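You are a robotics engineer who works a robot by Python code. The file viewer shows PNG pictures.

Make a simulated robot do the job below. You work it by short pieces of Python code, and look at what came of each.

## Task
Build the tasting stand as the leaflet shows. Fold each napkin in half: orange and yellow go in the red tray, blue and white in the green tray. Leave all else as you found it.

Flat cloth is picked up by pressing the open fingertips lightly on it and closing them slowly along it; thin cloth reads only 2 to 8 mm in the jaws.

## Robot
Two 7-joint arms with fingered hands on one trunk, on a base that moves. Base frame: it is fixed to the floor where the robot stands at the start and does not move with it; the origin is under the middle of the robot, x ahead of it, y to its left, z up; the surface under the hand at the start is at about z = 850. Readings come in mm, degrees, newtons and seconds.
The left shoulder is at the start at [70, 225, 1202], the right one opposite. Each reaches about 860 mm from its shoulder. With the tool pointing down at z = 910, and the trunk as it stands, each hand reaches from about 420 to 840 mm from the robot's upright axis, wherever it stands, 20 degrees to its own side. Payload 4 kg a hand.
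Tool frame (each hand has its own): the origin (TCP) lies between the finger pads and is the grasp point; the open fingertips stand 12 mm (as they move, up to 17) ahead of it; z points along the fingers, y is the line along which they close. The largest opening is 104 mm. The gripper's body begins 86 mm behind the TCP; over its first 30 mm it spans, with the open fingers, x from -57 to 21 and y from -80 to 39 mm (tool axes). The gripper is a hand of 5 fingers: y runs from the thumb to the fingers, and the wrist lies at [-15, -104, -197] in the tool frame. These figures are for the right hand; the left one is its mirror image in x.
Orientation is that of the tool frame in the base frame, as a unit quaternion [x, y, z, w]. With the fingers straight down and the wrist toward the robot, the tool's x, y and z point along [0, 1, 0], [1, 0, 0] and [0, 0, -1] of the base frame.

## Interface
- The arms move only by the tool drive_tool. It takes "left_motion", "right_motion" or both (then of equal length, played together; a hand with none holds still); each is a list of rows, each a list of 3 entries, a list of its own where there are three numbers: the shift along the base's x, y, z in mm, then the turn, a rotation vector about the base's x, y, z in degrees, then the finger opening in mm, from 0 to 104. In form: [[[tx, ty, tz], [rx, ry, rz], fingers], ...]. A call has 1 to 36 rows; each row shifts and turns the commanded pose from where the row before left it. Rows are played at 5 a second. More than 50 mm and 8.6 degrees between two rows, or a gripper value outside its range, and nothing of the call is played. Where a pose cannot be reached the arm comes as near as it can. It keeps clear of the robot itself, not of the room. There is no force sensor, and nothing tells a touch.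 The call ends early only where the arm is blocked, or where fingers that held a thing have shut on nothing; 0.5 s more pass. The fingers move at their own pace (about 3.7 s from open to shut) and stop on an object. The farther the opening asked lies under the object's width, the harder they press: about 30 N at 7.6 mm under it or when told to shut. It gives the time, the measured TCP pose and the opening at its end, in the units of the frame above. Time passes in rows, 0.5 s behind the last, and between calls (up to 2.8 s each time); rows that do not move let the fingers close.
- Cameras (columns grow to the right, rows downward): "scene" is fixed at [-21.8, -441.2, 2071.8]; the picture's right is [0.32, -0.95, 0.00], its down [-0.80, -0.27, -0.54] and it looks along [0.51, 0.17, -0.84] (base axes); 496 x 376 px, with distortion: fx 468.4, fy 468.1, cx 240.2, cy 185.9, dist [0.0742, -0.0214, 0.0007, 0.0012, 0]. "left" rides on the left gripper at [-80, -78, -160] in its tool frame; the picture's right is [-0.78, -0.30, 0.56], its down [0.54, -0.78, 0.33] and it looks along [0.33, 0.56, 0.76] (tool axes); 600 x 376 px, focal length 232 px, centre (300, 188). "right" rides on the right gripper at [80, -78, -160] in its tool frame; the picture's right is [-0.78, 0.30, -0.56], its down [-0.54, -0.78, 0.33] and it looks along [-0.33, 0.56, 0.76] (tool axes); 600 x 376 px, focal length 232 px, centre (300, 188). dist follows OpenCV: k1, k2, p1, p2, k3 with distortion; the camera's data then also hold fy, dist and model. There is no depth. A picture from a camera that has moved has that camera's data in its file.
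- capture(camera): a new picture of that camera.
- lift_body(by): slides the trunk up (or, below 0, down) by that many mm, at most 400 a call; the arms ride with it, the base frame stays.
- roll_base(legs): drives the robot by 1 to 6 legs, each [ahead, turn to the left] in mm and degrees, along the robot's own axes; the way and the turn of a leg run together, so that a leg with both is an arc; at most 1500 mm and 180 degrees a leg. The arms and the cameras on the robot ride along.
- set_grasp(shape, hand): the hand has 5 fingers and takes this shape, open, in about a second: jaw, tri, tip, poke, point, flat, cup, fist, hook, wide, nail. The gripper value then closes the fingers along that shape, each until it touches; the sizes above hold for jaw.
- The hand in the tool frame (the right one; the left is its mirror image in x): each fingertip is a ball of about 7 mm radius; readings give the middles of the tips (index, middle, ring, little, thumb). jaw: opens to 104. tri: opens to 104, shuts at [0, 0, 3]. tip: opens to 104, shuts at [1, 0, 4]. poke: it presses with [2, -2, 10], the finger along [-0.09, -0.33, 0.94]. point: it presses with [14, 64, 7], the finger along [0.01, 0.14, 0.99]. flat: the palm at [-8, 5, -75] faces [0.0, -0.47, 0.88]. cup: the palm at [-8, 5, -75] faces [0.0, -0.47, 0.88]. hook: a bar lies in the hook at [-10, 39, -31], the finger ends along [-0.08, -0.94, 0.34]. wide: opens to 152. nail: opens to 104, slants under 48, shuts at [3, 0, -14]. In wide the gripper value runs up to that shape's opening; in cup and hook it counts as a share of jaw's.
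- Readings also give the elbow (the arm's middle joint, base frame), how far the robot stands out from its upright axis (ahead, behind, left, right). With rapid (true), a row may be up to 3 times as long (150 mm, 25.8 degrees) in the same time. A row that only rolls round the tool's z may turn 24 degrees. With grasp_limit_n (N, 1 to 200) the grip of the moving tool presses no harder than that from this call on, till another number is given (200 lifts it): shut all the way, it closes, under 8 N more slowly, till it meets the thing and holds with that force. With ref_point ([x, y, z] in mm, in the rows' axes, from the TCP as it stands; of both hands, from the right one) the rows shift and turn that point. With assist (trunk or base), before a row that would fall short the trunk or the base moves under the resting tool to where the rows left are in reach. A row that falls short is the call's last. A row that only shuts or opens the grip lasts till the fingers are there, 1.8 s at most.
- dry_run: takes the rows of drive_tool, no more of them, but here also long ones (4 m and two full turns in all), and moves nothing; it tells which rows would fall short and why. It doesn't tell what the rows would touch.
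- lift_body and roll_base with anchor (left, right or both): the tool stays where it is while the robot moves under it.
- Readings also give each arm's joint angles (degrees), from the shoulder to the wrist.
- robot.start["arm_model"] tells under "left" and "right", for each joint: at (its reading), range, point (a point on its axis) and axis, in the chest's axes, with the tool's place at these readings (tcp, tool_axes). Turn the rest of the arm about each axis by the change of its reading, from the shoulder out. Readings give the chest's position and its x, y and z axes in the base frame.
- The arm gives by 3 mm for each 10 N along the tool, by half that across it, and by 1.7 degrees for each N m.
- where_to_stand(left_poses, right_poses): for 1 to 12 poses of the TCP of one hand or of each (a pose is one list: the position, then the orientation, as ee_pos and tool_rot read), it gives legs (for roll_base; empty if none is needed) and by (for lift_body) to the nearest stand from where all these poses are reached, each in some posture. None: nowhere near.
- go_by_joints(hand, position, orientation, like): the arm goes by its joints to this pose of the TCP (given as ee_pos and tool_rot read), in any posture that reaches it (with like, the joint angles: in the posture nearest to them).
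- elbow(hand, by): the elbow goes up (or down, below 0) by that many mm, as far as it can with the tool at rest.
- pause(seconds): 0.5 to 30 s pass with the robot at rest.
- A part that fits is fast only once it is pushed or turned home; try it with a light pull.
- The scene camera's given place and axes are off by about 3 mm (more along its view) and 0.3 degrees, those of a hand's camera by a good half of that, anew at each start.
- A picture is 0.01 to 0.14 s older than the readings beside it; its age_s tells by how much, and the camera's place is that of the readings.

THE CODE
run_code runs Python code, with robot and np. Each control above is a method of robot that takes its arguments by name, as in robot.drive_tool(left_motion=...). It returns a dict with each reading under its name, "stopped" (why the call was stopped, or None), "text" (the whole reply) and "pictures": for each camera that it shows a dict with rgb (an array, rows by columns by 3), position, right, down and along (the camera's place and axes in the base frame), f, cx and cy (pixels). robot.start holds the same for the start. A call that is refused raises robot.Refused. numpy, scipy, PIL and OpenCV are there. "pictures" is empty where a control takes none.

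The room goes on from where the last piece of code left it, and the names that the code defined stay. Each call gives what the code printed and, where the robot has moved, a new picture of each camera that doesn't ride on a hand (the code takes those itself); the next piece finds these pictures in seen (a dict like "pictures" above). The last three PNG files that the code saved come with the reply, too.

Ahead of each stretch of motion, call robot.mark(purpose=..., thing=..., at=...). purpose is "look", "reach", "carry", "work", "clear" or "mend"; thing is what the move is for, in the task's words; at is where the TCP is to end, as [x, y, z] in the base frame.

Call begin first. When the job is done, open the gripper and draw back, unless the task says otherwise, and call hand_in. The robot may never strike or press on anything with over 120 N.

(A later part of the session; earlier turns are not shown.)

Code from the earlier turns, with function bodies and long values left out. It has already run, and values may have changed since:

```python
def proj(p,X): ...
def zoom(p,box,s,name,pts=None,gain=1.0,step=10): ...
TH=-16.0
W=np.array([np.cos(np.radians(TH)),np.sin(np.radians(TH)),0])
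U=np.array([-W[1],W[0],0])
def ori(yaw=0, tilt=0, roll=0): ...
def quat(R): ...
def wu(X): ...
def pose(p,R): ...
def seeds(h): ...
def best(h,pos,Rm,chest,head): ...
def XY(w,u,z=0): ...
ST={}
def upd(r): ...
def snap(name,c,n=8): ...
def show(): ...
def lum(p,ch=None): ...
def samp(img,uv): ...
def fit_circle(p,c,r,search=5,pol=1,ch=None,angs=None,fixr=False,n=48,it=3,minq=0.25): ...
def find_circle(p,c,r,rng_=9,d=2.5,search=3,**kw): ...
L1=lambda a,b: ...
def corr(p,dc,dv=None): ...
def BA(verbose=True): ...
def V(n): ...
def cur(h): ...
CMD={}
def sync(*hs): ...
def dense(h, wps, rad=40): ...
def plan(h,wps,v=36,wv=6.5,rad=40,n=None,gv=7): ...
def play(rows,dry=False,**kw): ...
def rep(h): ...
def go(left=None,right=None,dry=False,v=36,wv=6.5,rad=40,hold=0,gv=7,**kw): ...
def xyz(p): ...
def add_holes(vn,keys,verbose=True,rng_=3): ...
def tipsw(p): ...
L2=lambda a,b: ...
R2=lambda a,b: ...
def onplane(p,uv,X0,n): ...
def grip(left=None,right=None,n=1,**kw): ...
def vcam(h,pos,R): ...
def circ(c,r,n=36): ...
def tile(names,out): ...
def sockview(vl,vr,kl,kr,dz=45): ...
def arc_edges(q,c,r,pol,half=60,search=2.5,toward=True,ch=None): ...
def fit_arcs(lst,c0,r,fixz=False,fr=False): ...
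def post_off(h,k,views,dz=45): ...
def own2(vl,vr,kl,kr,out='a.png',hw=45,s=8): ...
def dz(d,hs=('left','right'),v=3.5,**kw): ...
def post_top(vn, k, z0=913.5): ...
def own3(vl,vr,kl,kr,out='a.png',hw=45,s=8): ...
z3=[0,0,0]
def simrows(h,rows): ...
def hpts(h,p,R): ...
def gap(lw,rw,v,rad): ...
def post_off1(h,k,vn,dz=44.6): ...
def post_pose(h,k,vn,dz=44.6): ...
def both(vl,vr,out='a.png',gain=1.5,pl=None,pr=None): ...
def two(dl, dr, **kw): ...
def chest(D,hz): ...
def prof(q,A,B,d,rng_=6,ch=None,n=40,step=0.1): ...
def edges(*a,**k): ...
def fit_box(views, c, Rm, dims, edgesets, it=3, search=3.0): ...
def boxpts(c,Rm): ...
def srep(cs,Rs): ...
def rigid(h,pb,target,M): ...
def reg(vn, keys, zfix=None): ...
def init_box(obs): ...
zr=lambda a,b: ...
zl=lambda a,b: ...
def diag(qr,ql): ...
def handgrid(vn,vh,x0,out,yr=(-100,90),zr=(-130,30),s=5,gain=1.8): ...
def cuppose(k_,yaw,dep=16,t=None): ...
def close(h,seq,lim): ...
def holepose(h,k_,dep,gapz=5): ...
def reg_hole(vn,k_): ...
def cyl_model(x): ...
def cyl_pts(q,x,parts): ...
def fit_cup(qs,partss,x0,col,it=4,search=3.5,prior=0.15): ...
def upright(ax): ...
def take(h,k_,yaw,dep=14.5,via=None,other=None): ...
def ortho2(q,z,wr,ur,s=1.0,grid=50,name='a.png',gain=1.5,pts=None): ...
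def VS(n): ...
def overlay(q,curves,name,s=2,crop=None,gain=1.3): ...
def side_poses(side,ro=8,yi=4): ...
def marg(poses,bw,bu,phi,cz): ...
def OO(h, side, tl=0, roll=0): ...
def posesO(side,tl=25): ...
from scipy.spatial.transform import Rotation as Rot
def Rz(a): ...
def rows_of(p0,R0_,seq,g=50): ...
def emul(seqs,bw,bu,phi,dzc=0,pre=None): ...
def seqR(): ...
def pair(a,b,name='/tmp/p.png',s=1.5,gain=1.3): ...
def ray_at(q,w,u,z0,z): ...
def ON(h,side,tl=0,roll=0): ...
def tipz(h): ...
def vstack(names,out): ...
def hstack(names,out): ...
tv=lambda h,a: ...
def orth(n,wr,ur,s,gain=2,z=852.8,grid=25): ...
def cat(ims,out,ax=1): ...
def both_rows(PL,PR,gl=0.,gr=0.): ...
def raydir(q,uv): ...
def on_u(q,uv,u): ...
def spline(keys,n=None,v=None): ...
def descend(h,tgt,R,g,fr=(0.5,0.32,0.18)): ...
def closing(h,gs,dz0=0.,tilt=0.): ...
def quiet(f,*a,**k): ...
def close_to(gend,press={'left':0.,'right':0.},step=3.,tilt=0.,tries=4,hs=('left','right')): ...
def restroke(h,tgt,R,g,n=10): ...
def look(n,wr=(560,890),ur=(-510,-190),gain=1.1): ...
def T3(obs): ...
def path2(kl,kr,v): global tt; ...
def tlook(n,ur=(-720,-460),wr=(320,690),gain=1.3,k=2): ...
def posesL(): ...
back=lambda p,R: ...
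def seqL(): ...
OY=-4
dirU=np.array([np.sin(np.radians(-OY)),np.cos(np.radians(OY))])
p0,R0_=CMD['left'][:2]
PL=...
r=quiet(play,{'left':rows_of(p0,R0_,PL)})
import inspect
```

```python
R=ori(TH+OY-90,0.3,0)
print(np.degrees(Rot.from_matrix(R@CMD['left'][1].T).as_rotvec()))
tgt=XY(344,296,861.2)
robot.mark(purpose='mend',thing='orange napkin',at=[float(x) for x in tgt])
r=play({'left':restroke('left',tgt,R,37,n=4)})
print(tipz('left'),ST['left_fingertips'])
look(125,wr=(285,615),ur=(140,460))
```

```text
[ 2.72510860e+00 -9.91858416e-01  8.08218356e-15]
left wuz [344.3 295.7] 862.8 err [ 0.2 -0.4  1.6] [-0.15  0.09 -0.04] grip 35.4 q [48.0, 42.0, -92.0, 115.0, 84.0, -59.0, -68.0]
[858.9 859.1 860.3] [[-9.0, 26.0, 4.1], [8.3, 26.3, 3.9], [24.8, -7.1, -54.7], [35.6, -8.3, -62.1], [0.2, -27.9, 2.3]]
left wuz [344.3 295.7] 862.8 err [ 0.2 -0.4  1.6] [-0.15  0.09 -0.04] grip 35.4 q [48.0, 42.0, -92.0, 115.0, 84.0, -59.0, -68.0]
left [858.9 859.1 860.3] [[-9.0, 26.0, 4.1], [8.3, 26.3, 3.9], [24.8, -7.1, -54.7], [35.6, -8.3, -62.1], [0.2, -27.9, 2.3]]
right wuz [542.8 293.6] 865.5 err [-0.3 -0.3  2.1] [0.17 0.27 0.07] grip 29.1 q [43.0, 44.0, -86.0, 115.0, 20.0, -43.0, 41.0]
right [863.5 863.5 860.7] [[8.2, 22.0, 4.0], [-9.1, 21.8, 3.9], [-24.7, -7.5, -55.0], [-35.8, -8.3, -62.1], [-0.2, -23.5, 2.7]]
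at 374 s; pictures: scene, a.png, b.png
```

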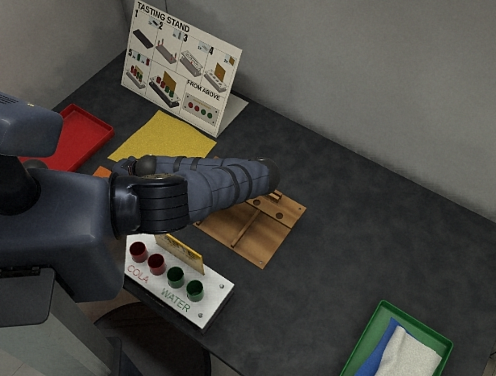

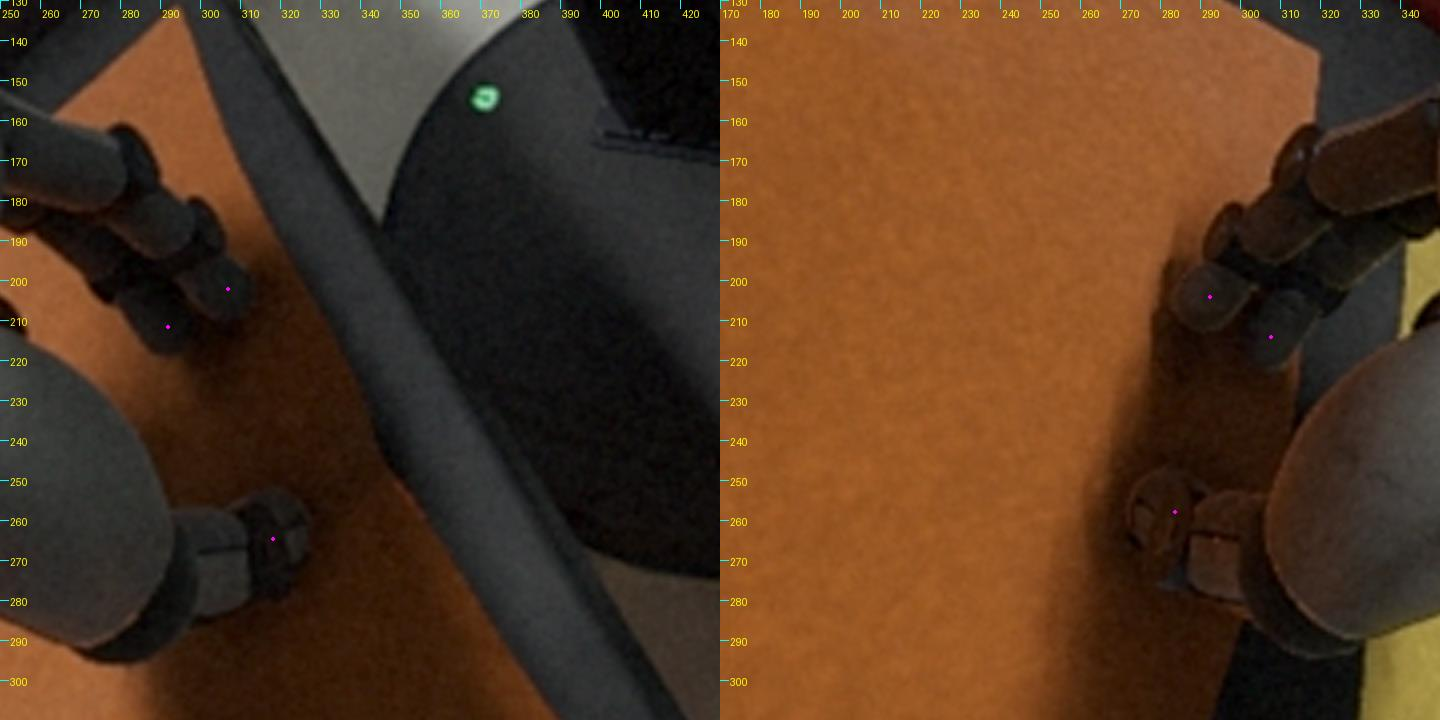

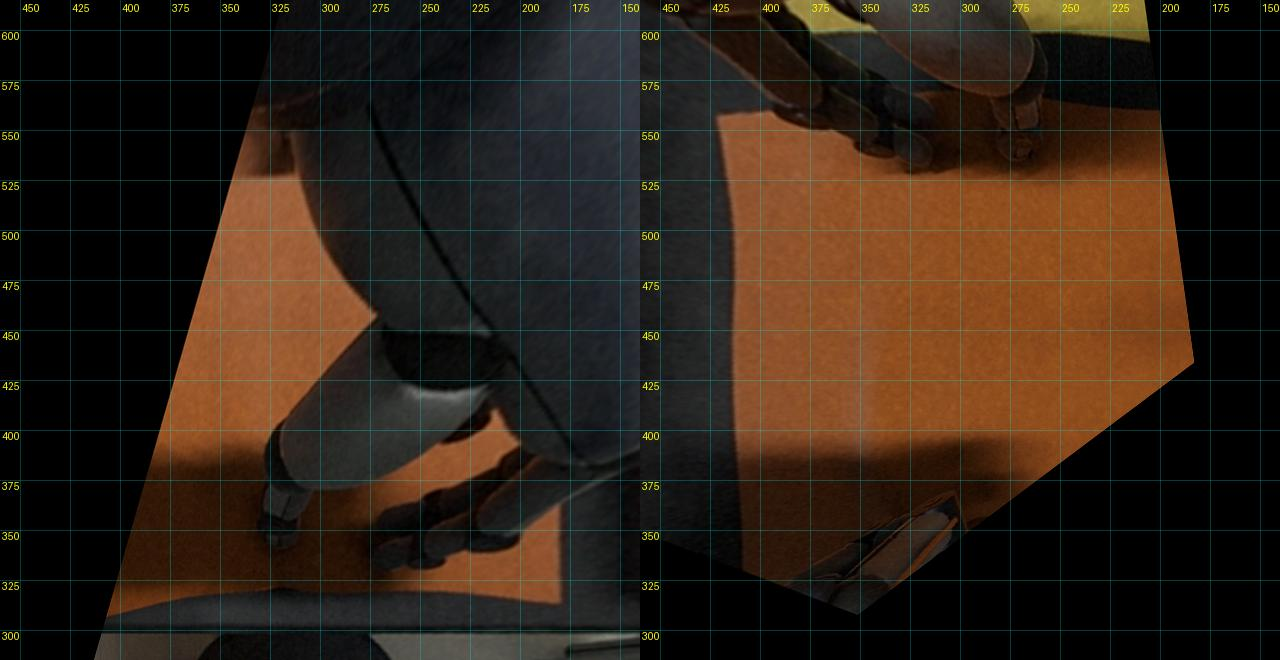

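```python
dU=XY(dirU[0],dirU[1],0)-XY(0,0,0)
print(dU)
robot.mark(purpose='reach',thing='orange napkin',at=[float(x) for x in CMD['left'][0]-dU*7.5])
rows=[]
for i,g in enumerate([34,31,28,25,22]):
    d=-dU*1.5+np.array([0,0,0.3 if i==0 else 0])
    rows.append([[float(x) for x in d],z3,g])
    rows.append([z3,z3,g])
r=play({'left':rows})
look(126,wr=(285,615),ur=(140,460))
```

```text
[0.34202014 0.93969262 0.        ]
left wuz [343.8 288.4] 862.6 err [ 0.3 -0.2  1.1] [-0.17 -0.02  0.08] grip 22.8 q [49.0, 41.0, -93.0, 116.0, 83.0, -58.0, -66.0]
left wuz [343.8 288.4] 862.6 err [ 0.3 -0.2  1.1] [-0.17 -0.02  0.08] grip 22.8 q [49.0, 41.0, -93.0, 116.0, 83.0, -58.0, -66.0]
left [858.8 858.5 859.7] [[-9.4, 18.3, 3.9], [9.8, 18.5, 4.3], [24.8, -7.1, -54.7], [37.1, -8.6, -62.1], [-0.2, -22.0, 2.7]]
right wuz [542.5 293.7] 865.6 err [-0.6 -0.1  2.2] [0.19 0.38 0.08] grip 28.7 q [43.0, 44.0, -86.0, 115.0, 20.0, -43.0, 41.0]
right [863.6 863.6 860.8] [[8.2, 22.0, 4.0], [-9.1, 21.8, 3.9], [-24.7, -7.5, -55.0], [-35.8, -8.3, -62.1], [-0.2, -23.5, 2.7]]
at 376 s; pictures: scene, a.png, b.png
```

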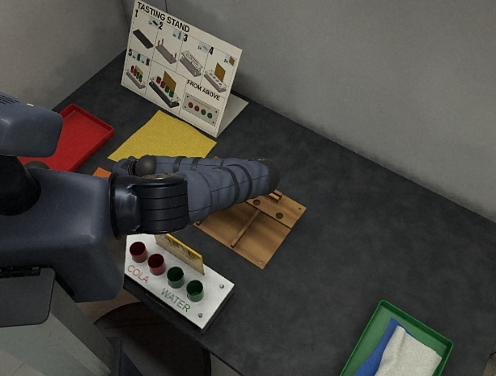

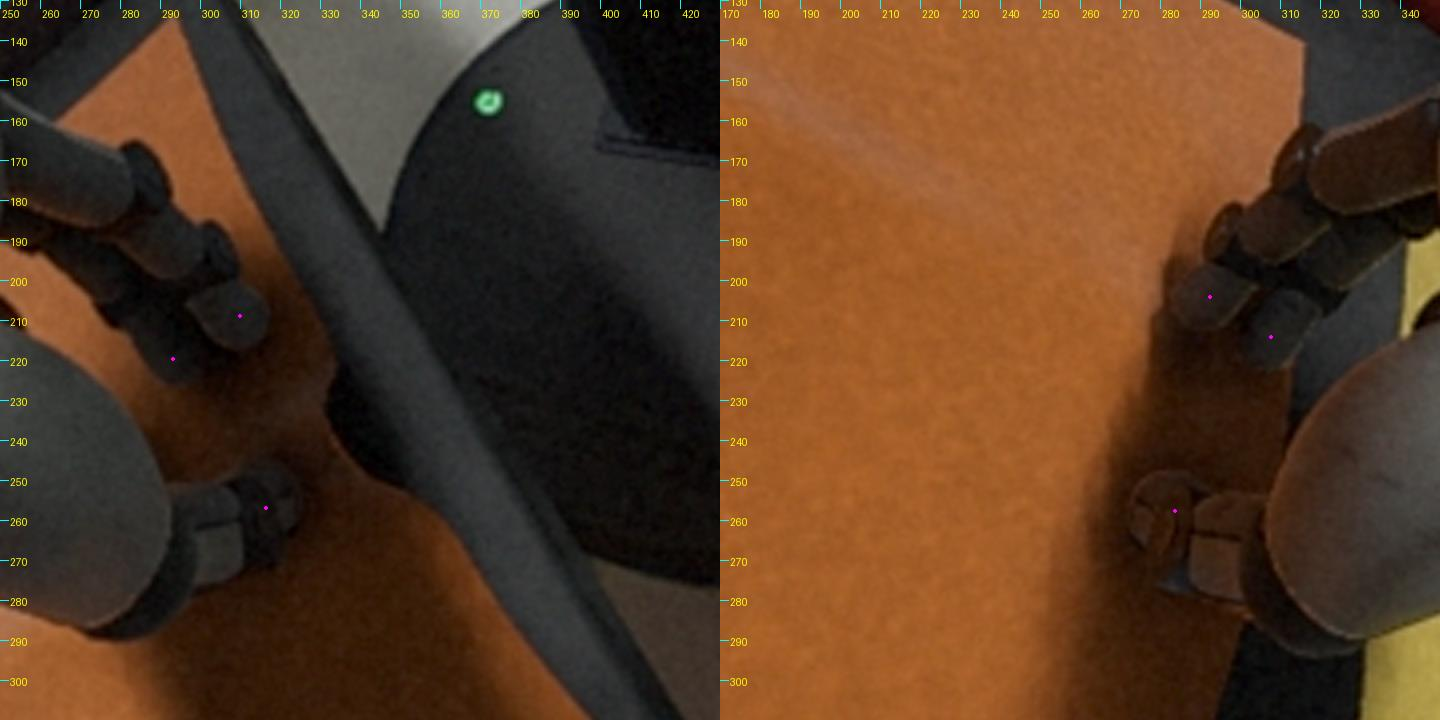

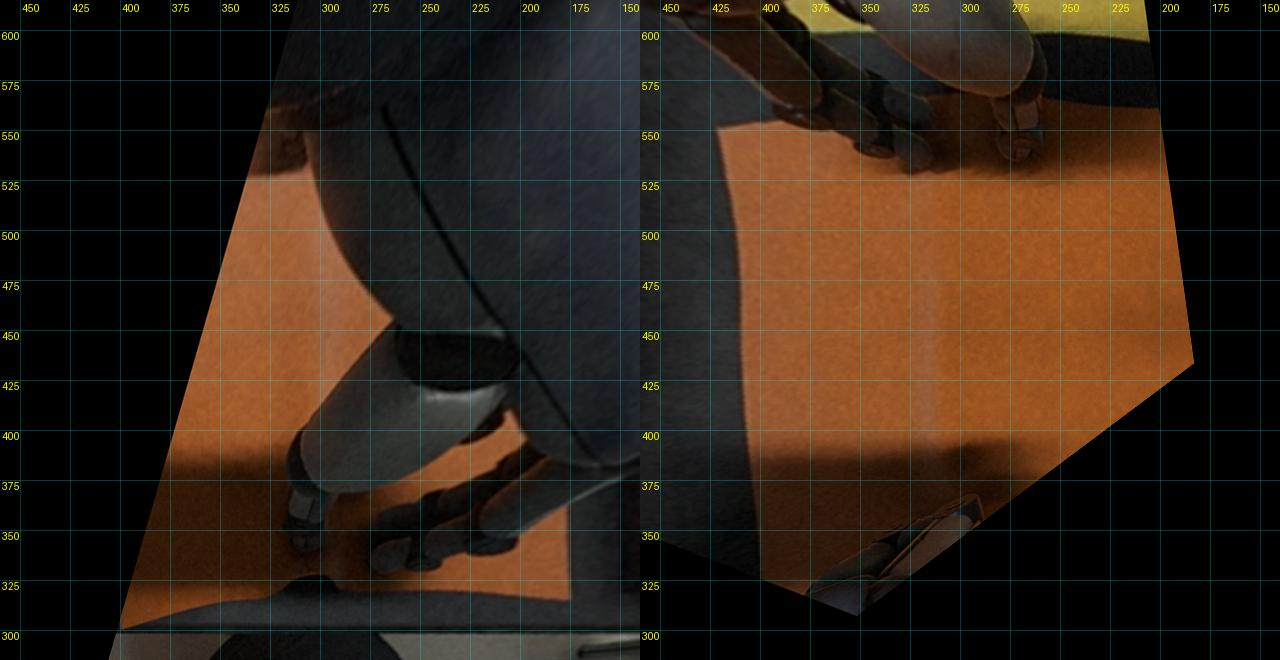

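```python
snap('126l','left',8);snap('126r','right',8)
q=V('126l'); print(wu(q['position']),q['position'][2]); zoom(q,(260,180,400,310),8,'/tmp/a.png',gain=3.2,pts=proj(q,tipsw(q)))
q=V('126r'); print(wu(q['position']),q['position'][2])
pair('126l','126r',gain=1.6)
```

```text
[269.  371.8] 1023.3423335580211
[458.6 209.3] 1016.5139442656692
at 376 s; pictures: a.png, p.png
```

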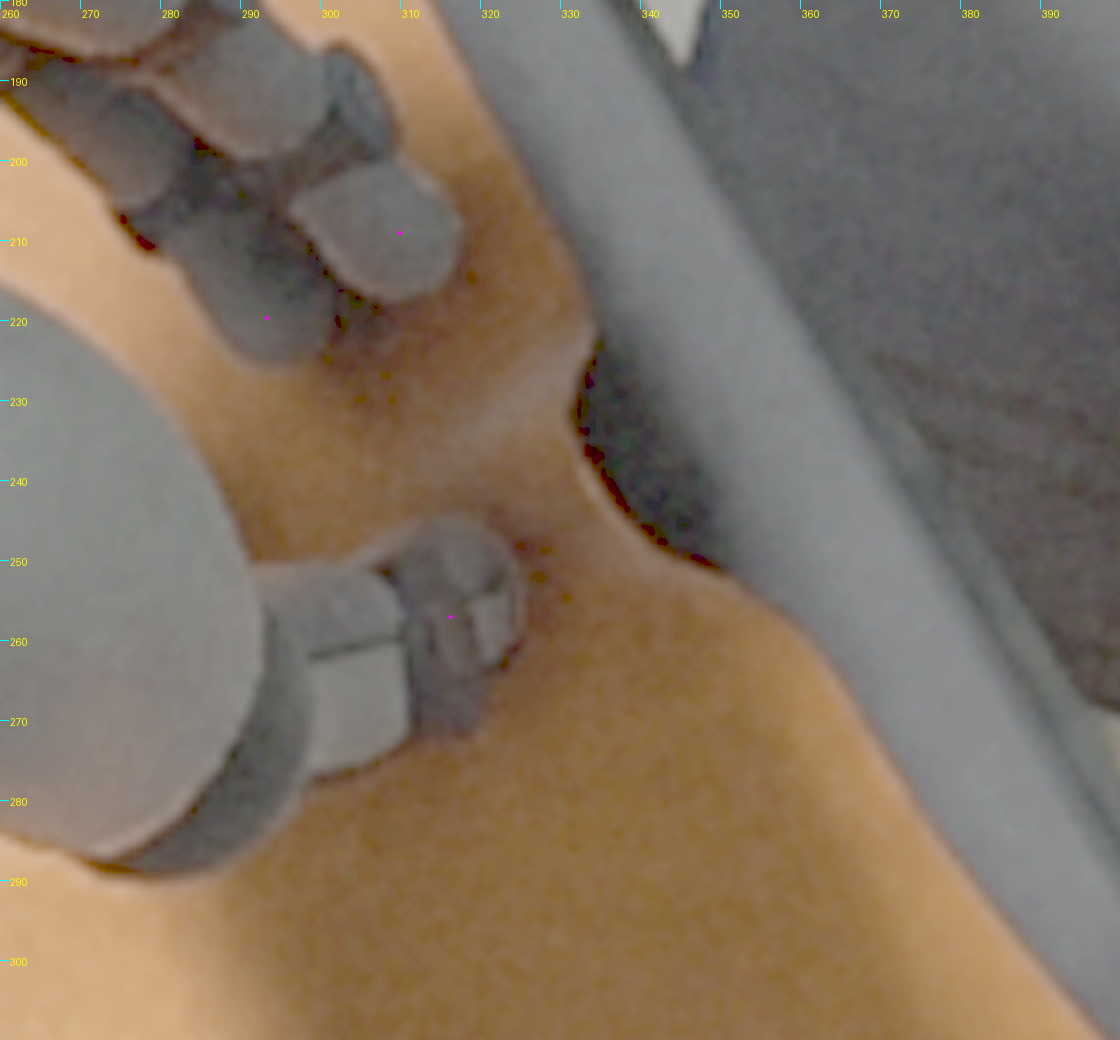

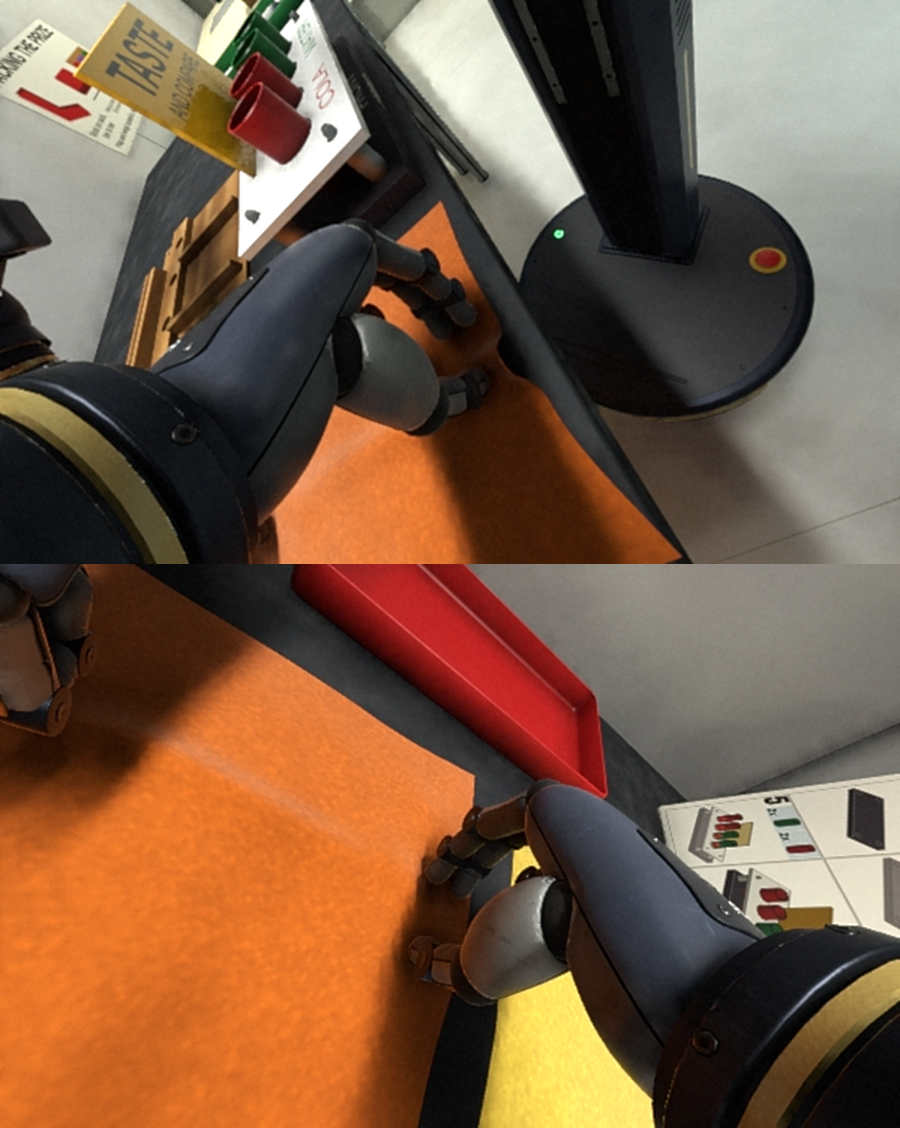

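```python
def on_w(q,uv,w):
    c,d=raydir(q,uv); t=(w-wu(c)[0])/wu(d)[0]; X=c+t*d; return np.round([w,wu(X)[1],X[2]],1)
def on_z(q,uv,z):
    c,d=raydir(q,uv); t=(z-c[2])/d[2]; X=c+t*d; return np.round([*wu(X),X[2]],1)
q=V('126l')
for uv in [(320,192),(327,201),(332,210),(334.5,220),(332,228),(331.5,232),(333,238),(337,244),(342,249),(350,252),(359,258),(365,265),(372,276),(385,294)]:
    print(uv,on_z(q,uv,852.8),on_w(q,uv,318),on_w(q,uv,321))
print([ (wu(t).round(1),t[2].round(1)) for t in tipsw(q)])
```

```text
(320, 192) [319.7 258.7 852.8] [318.  240.4 825.1] [321.  232.4 813. ]
(327, 201) [317.9 270.7 852.8] [318.  250.5 818.7] [321.  243.  806.2]
(332, 210) [317.8 280.7 852.8] [318.  259.8 813.8] [321. 253. 801.]
(334.5, 220) [319.9 289.6 852.8] [318.  303.3 881.3] [321.  299.1 872.6]
(332, 228) [325.  294.2 852.8] [318.  307.  880.9] [321.  303.  872.2]
(331.5, 232) [327.  296.9 852.8] [318.  309.1 880.5] [321.  305.2 871.8]
(333, 238) [328.1 301.9 852.8] [318.  312.8 879.4] [321.  309.2 870.6]
(337, 244) [327.3 307.9 852.8] [318.  317.2 877.7] [321.  313.8 868.8]
(342, 249) [325.5 313.4 852.8] [318.  321.3 875.9] [321.  318.2 866.9]
(350, 252) [320.9 318.5 852.8] [318.  325.  873.6] [321.  322.2 864.5]
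(359, 258) [316.9 325.7 852.8] [318.  330.6 871.2] [321.  328.1 861.9]
(365, 265) [315.5 331.9 852.8] [318.  335.9 869.6] [321.  333.7 860.2]
(372, 276) [314.9 340.5 852.8] [318.  343.3 868. ] [321.  341.5 858.5]
(385, 294) [313.  353.7 852.8] [318.  346.8 787.4] [321.  345.3 772.9]
[(array([333.2, 270.8]), np.float64(858.8)), (array([352.3, 269.3]), np.float64(858.5)), (array([369. , 294.3]), np.float64(917.3)), (array([381.4, 295. ]), np.float64(924.7)), (array([345.1, 310.4]), np.float64(859.7))]
at 376 s; pictures: none, as the robot has not moved
```

```python
def wuv(d): return np.array([d[:2]@np.array(W)[:2],d[:2]@np.array(U)[:2]])
def on_w(q,uv,w):
    c,d=raydir(q,uv); t=(w-wuv(c)[0])/wuv(d)[0]; X=c+t*d; return np.round([w,wuv(X)[1],X[2]],1)
robot.mark(purpose='reach',thing='orange napkin',at=[float(x) for x in CMD['left'][0]-dU*6])
rows=[]
for i,g in enumerate([19,16,13,10]):
    d=-dU*1.6+np.array([0,0,0.2 if i==0 else 0])
    rows.append([[float(x) for x in d],z3,g])
    rows.append([z3,z3,g])
r=play({'left':rows})
look(127,wr=(285,615),ur=(140,460))
q=V('127l'); zoom(q,(260,180,400,310),7,'/tmp/c.png',gain=3.0,pts=proj(q,tipsw(q)))
```

```text
left wuz [343.3 281.6] 862.0 err [ 0.1 -0.6  0.3] [-0.26  0.11 -0.04] grip 7.0 q [48.0, 40.0, -93.0, 116.0, 82.0, -58.0, -65.0]
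left wuz [343.3 281.6] 862.0 err [ 0.1 -0.6  0.3] [-0.26  0.11 -0.04] grip 7.0 q [48.0, 40.0, -93.0, 116.0, 82.0, -58.0, -65.0]
left [858.3 859.4 859.2] [[-8.4, 9.3, 3.8], [9.3, 9.2, 2.7], [25.3, -6.8, -59.4], [36.0, -7.5, -66.2], [0.4, -9.2, 2.7]]
right wuz [542.9 293.7] 865.2 err [-0.2 -0.2  1.8] [0.19 0.38 0.08] grip 30.6 q [43.0, 44.0, -86.0, 115.0, 20.0, -43.0, 41.0]
right [863.2 863.2 860.4] [[8.2, 22.0, 4.0], [-9.1, 21.8, 3.9], [-24.7, -7.5, -55.0], [-35.8, -8.3, -62.1], [-0.2, -23.5, 2.7]]
at 378 s; pictures: scene, a.png, b.png, c.png
```

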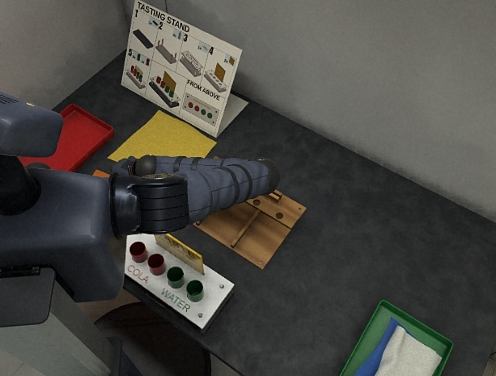

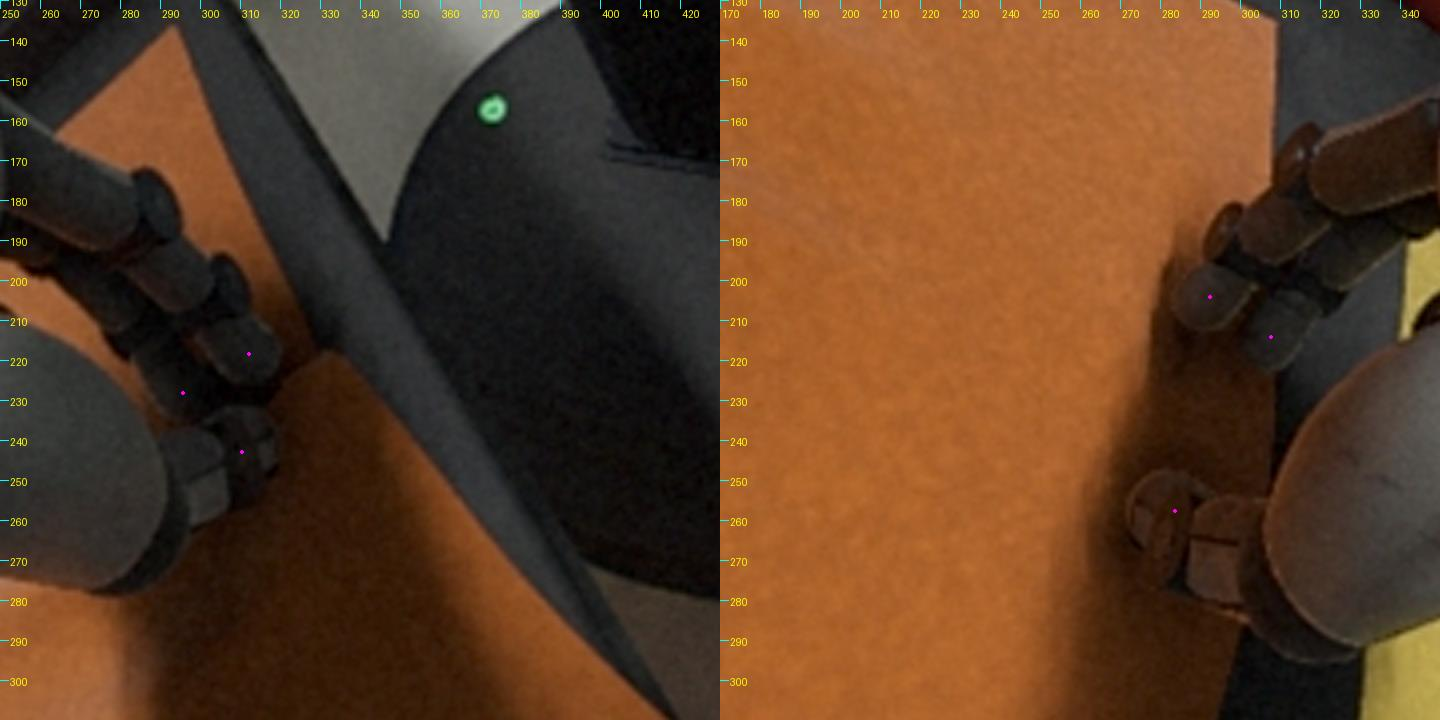

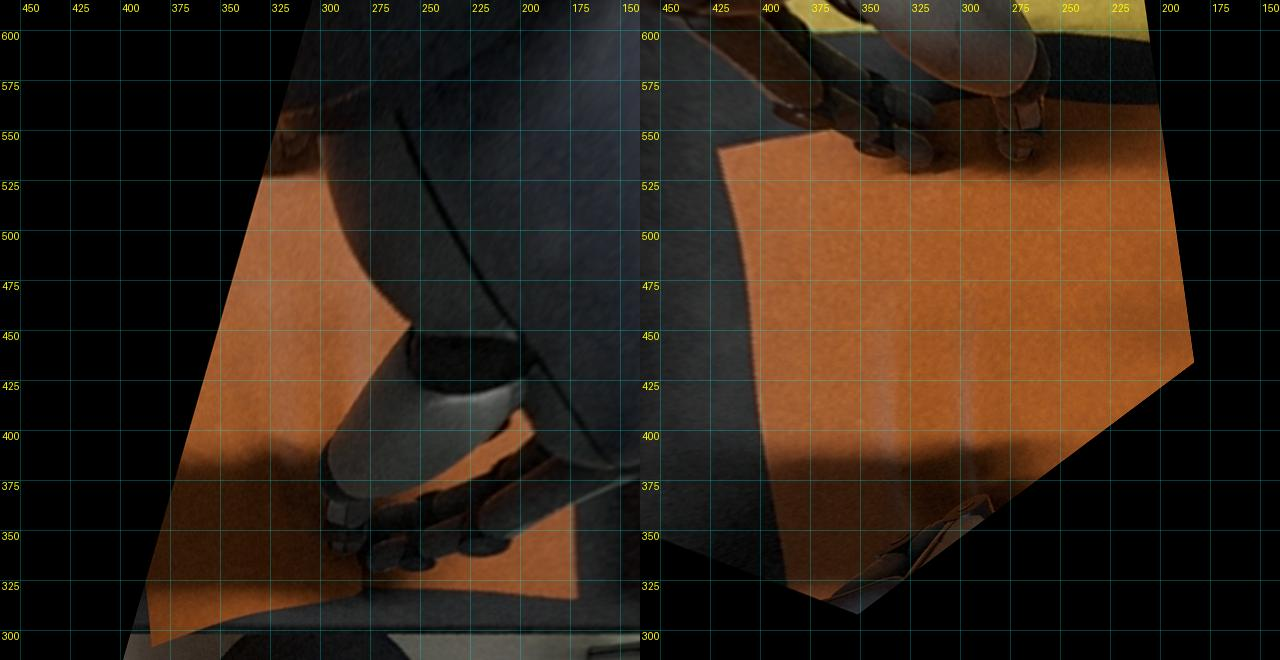

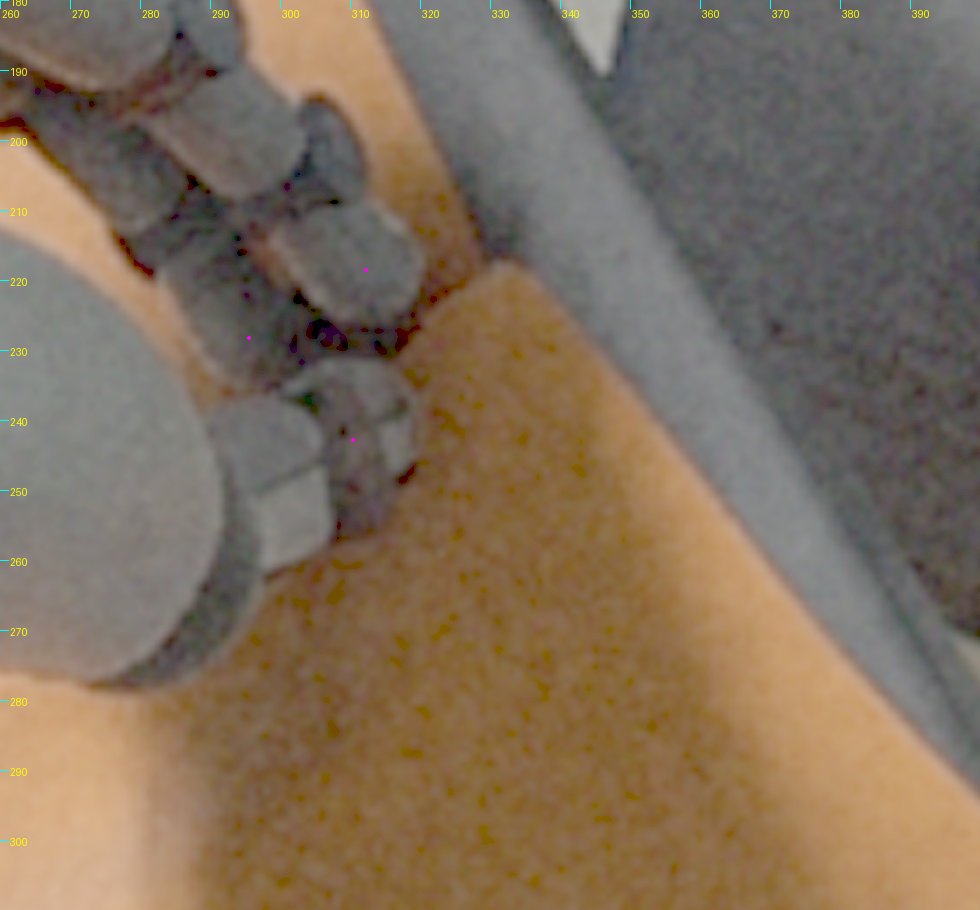

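```python
robot.mark(purpose='reach',thing='orange napkin',at=[float(x) for x in CMD['left'][0]-dU*1.5])
rows=[[[float(x) for x in (-dU*1.0+np.array([0,0,-0.6]))],z3,4],[[float(x) for x in -dU*0.5],z3,0],[z3,z3,0],[z3,z3,0]]
r=play({'left':rows},grasp_limit_n=12)
print(r['text'][:300])
look(128,wr=(285,615),ur=(140,460))
q=V('128l'); zoom(q,(260,180,400,310),7,'/tmp/c.png',gain=3.0,pts=proj(q,tipsw(q)))
```

```text
left wuz [343.7 280.9] 861.8 err [0.8 0.1 0.7] [-0.26  0.11  0.08] grip 1.0 q [48.0, 40.0, -93.0, 116.0, 82.0, -58.0, -65.0]
time_s: 379.5
left_ee_pos: [407.8, 175.3, 861.8]
left_tool_rot: [0.985, -0.173, -0.001, 0.005]
left_gripper_width: 1.0
left_shape: tri
left_fingertips: [[-8.3, 4.7, 3.5], [9.0, 4.7, 0.9], [24.7, -5.3, -64.7], [36.9, -5.6, -70.0], [0.0, -0.7, -0.1]]
left_joint angles: [48.3, 40.4, -93.1, 115.8, 82.0,
left wuz [343.7 280.9] 861.8 err [0.8 0.1 0.7] [-0.26  0.11  0.08] grip 1.0 q [48.0, 40.0, -93.0, 116.0, 82.0, -58.0, -65.0]
left [858.4 860.9 861.9] [[-8.3, 4.7, 3.5], [9.0, 4.7, 0.9], [24.7, -5.3, -64.7], [36.9, -5.6, -70.0], [0.0, -0.7, -0.1]]
right wuz [542.6 293.7] 865.5 err [-0.5 -0.1  2.1] [0.19 0.38 0.08] grip 29.2 q [43.0, 44.0, -86.0, 115.0, 20.0, -43.0, 41.0]
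right [863.5 863.5 860.7] [[8.2, 22.0, 4.0], [-9.1, 21.8, 3.9], [-24.7, -7.5, -55.0], [-35.8, -8.3, -62.1], [-0.2, -23.5, 2.7]]
at 380 s; pictures: scene, a.png, b.png, c.png
```

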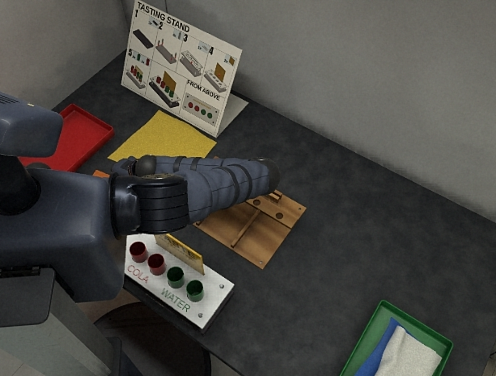

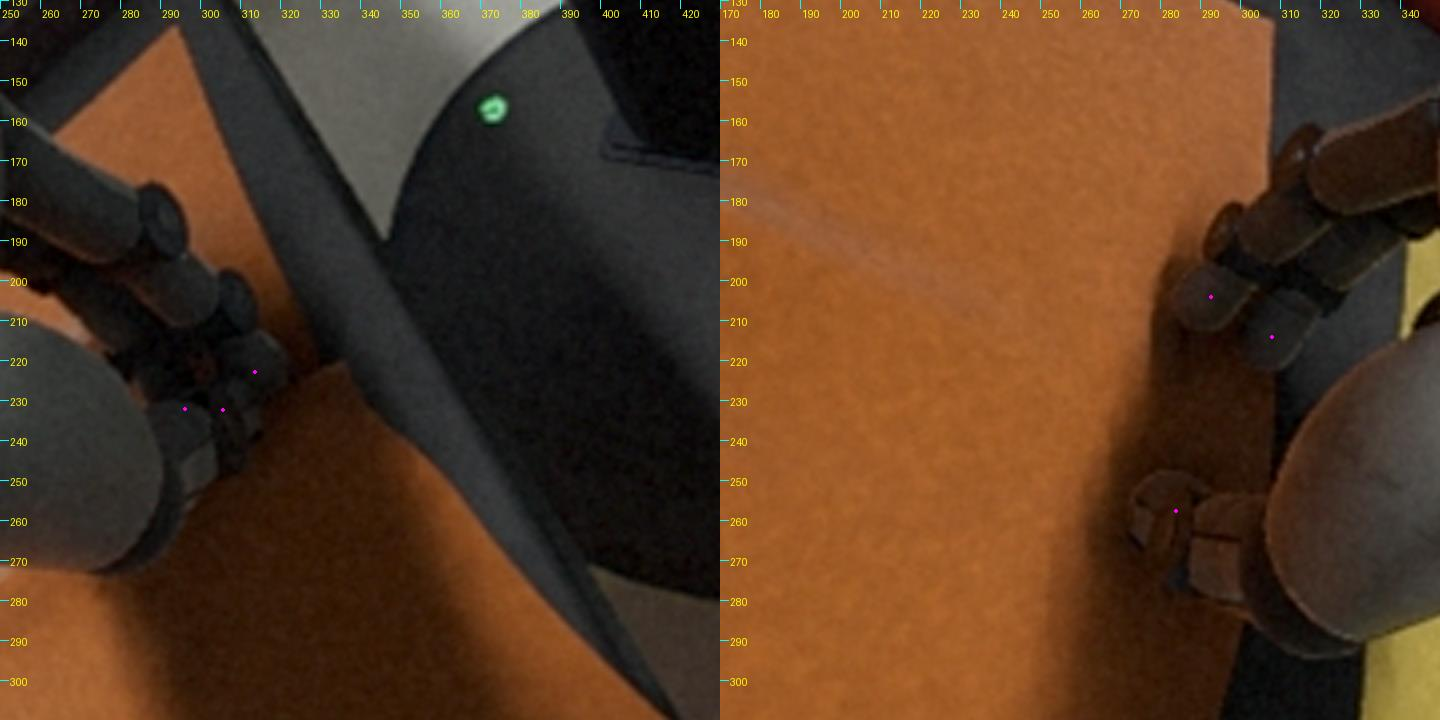

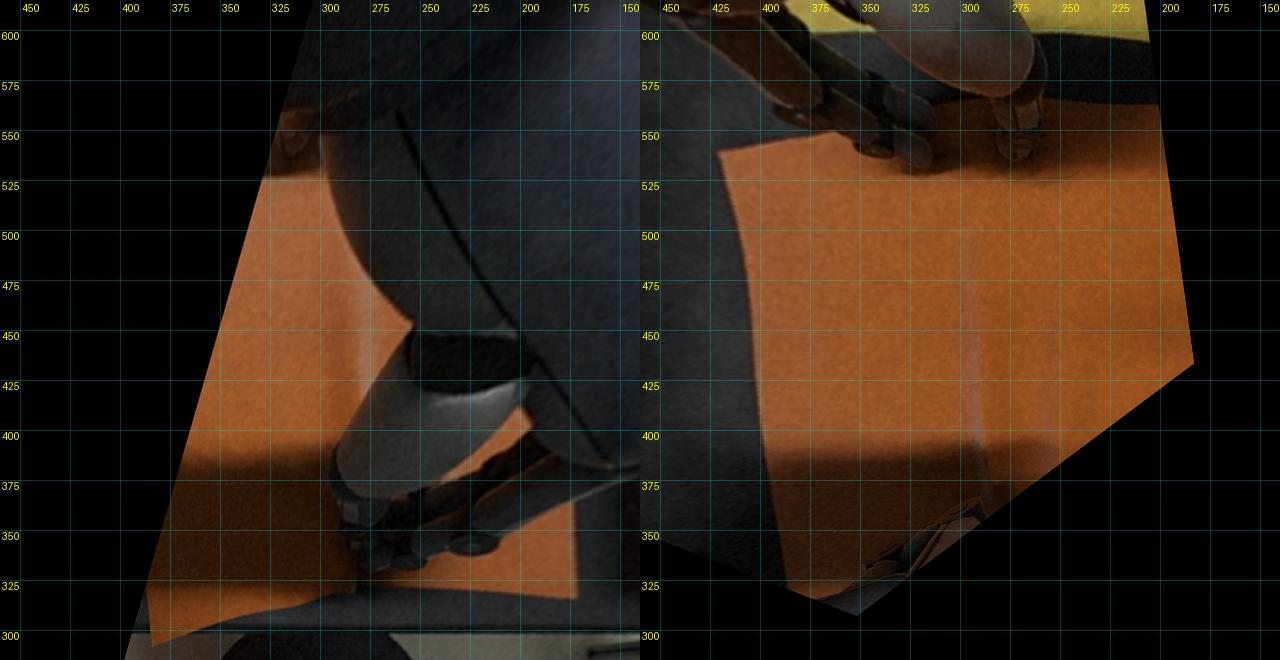

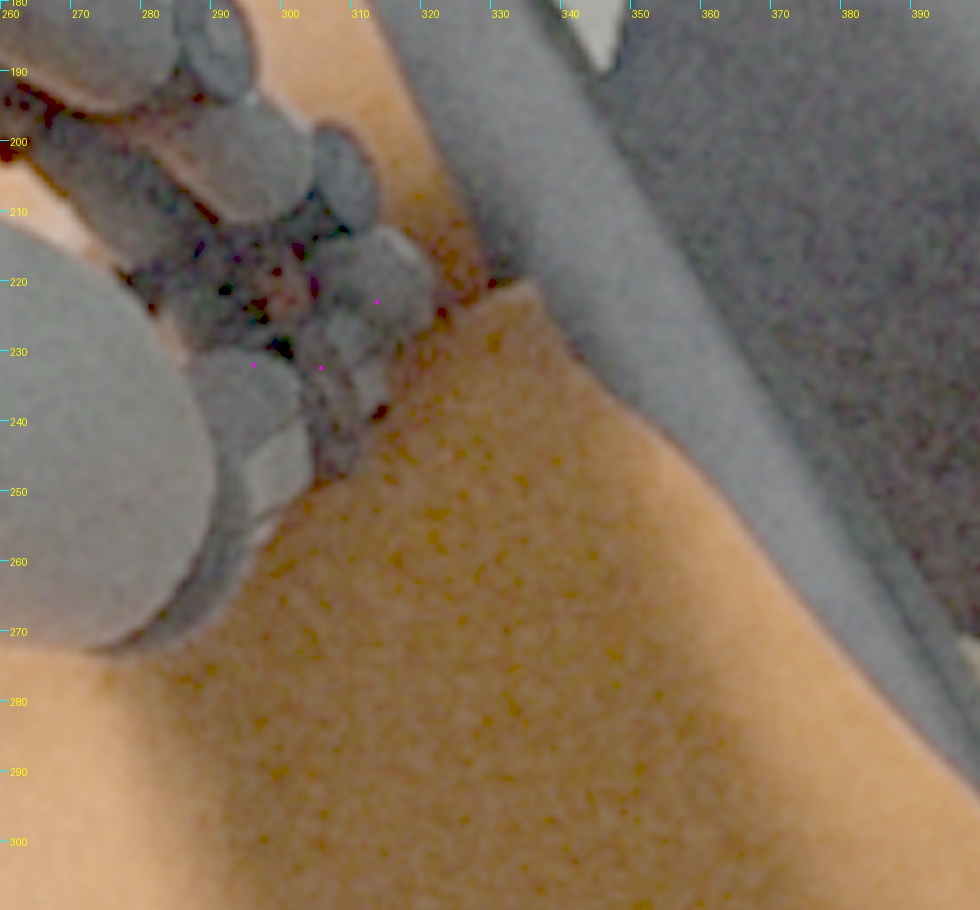

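```python
OY=2; dirU=np.array([-np.sin(np.radians(OY)),np.cos(np.radians(OY))]); dU=XY(dirU[0],dirU[1],0)-XY(0,0,0)
Rr=ori(TH+OY+90,0.3,0); tr=XY(537,295,861.8)
rr=restroke('right',tr,Rr,54,n=4)
p0,R0_=CMD['left']; Rl=ori(TH+OY-90,0.3,0); tl=XY(347,285,884)
n=len(rr); seq=[]
for i in range(1,n+1):
    f=i/n; q_=p0+(tl-p0)*f; q_[2]=p0[2]+(tl[2]-p0[2])*(1-(1-f)**2)
    seq.append((q_,Rot.from_rotvec(Rot.from_matrix(Rl@R0_.T).as_rotvec()*f).as_matrix()@R0_,[0,8,18,28,38,46,50,50][i-1]))
robot.mark(purpose='mend',thing='orange napkin',at=[float(x) for x in tr])
r=play({'right':rr,'left':rows_of(p0,R0_,seq)})
look(129,wr=(285,615),ur=(140,460))
```

```text
right wuz [536.9 295.3] 863.3 err [-0.   0.3  1.5] [ 0.31  0.23 -0.14] grip 52.5 q [48.0, 42.0, -90.0, 113.0, 31.0, -44.0, 32.0]
left wuz [347.7 284.4] 883.9 err [ 0.5 -0.8 -0.1] [-0.26  0.11  0.33] grip 47.9 q [49.0, 43.0, -91.0, 120.0, 80.0, -57.0, -58.0]
left wuz [347.7 284.4] 883.9 err [ 0.5 -0.8 -0.1] [-0.26  0.11  0.33] grip 47.9 q [49.0, 43.0, -91.0, 120.0, 80.0, -57.0, -58.0]
left [880.6 879.9 880.4] [[-9.4, 32.1, 3.6], [9.6, 31.8, 4.3], [24.7, -6.4, -55.3], [37.3, -7.7, -61.9], [-0.6, -33.7, 3.2]]
right wuz [536.9 295.3] 863.3 err [-0.   0.3  1.5] [ 0.31  0.23 -0.14] grip 52.5 q [48.0, 42.0, -90.0, 113.0, 31.0, -44.0, 32.0]
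right [860.2 860.  859.9] [[9.5, 33.5, 3.5], [-9.3, 34.9, 3.6], [-24.7, -7.5, -55.0], [-35.8, -8.3, -62.1], [-0.3, -35.8, 3.1]]
at 381 s; pictures: scene, a.png, b.png
```

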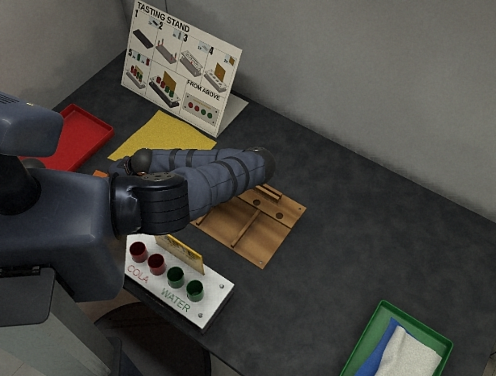

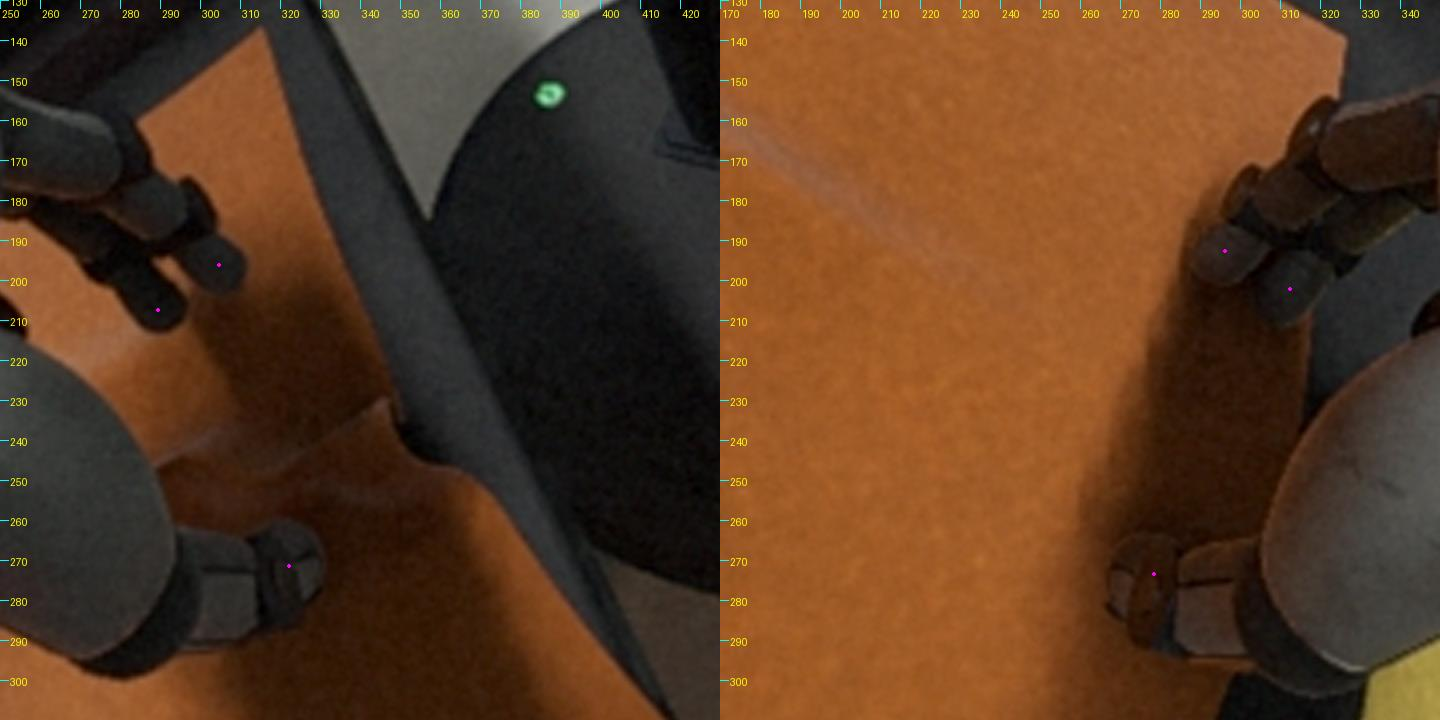

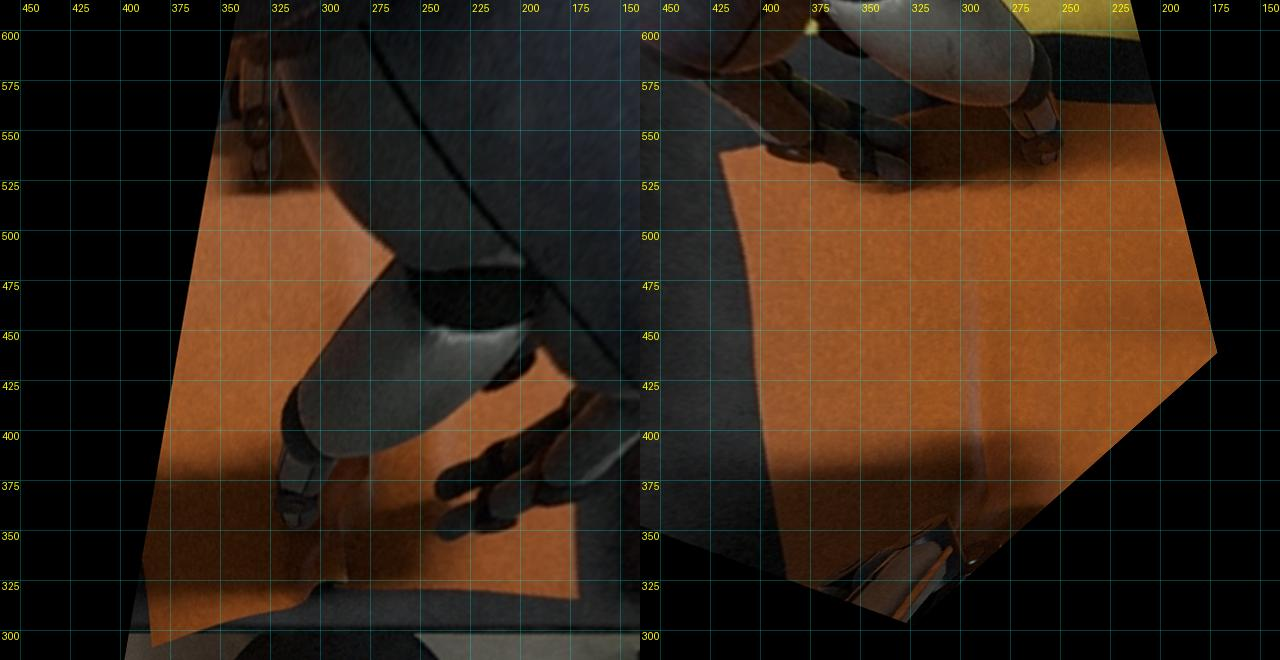

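```python
robot.mark(purpose='reach',thing='orange napkin',at=[float(x) for x in CMD['right'][0]+dU*4])
p0,R0_=CMD['right']; seq=[]
gs=[54,51,51,48,48,45,45,42,42,39,39,36,36]
for i,g in enumerate(gs):
    seq.append((p0+dU*(54-g)*0.25+np.array([0,0,0.2]),ori(TH+OY+90,-0.3,0),g))
r=play({'right':rows_of(p0,R0_,seq)})
look(130,wr=(285,615),ur=(140,460))
q=V('130l'); zoom(q,(270,190,400,300),7,'/tmp/c.png',gain=3.0,pts=proj(q,tipsw(q)))
```

```text
STOPPED: stopped in row 13 (right hand): the held thing left the tool; the commanded pose is now the measured one
time_s: 385.3
left_ee_pos: [412.7, 177.6, 883.7]
left_tool_rot: [0.993, -0.12, -0.001, 0.005]
left_gripper_width: 48.3
left_shape: tri
left_fingertips: [[-9.4, 32.1, 3.6], [9.6, 31.8, 4.3], [24.7, -6.4, -55.3], [37.3, -7.7, -61.9], [-0.6, -33.7, 3.2]]
left_joint angles: [48.9, 42.9, -91.0, 119.9, 80.5, -56.9, -57.7]
left_elbow: [278.0, 527.0, 1143.0]
right_ee_pos: [598.3, 139.5, 863.0]
right_tool_rot: [0.123, 0.992, 0.001, 0.0]
right_gripper_width: 34.3
right_shape: tri
right_fingertips: [[8.5, 25.0, 3.8], [-9.4, 23.6, 3.1], [-23.6, -6.5, -57.8], [-36.3, -7.8, -62.9], [0.2, -24.8, 2.5]]
right_joint angles: [48.7, 40.9, -89.9, 112.3, 31.0, -44.7, 32.4]
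right_elbow: [617.0, -265.0, 1138.0]
right joints allow a turn about the tool's z of: [110.0, -200.0]
trunk travel left (down, up): [-806.0, 134.0]
robot x, y, heading: [205.6, 24.5, 22.9]
stands out: [470.0, 270.0, 500.0, 490.0]
chest position: [205.5, 24.0, 1310.6]
chest axes: [[0.9218, 0.3877, 0.0], [-0.3877, 0.9218, 0.0], [0.0001, 0.0, 1.0]]
stopped in row 13 (right hand): the held thing left the tool; the commanded pose is now the measured one
right wuz [536.7 299. ] 863.0 err [-0.3 -0.4  1. ] [ 0.4  -0.09 -0.14] grip 34.3 q [49.0, 41.0, -90.0, 112.0, 31.0, -45.0, 32.0]
left wuz [347.8 284.5] 883.7 err [ 0.6 -0.7 -0.3] [-0.26  0.11  0.22] grip 48.3 q [49.0, 43.0, -91.0, 120.0, 80.0, -57.0, -58.0]
left [880.4 879.7 880.2] [[-9.4, 32.1, 3.6], [9.6, 31.8, 4.3], [24.7, -6.4, -55.3], [37.3, -7.7, -61.9], [-0.6, -33.7, 3.2]]
right wuz [536.7 299. ] 863.0 err [-0.3 -0.4  1. ] [ 0.4  -0.09 -0.14] grip 34.3 q [49.0, 41.0, -90.0, 112.0, 31.0, -45.0, 32.0]
right [859.3 859.9 860.5] [[8.5, 25.0, 3.8], [-9.4, 23.6, 3.1], [-23.6, -6.5, -57.8], [-36.3, -7.8, -62.9], [0.2, -24.8, 2.5]]
at 385 s; pictures: scene, a.png, b.png, c.png
```

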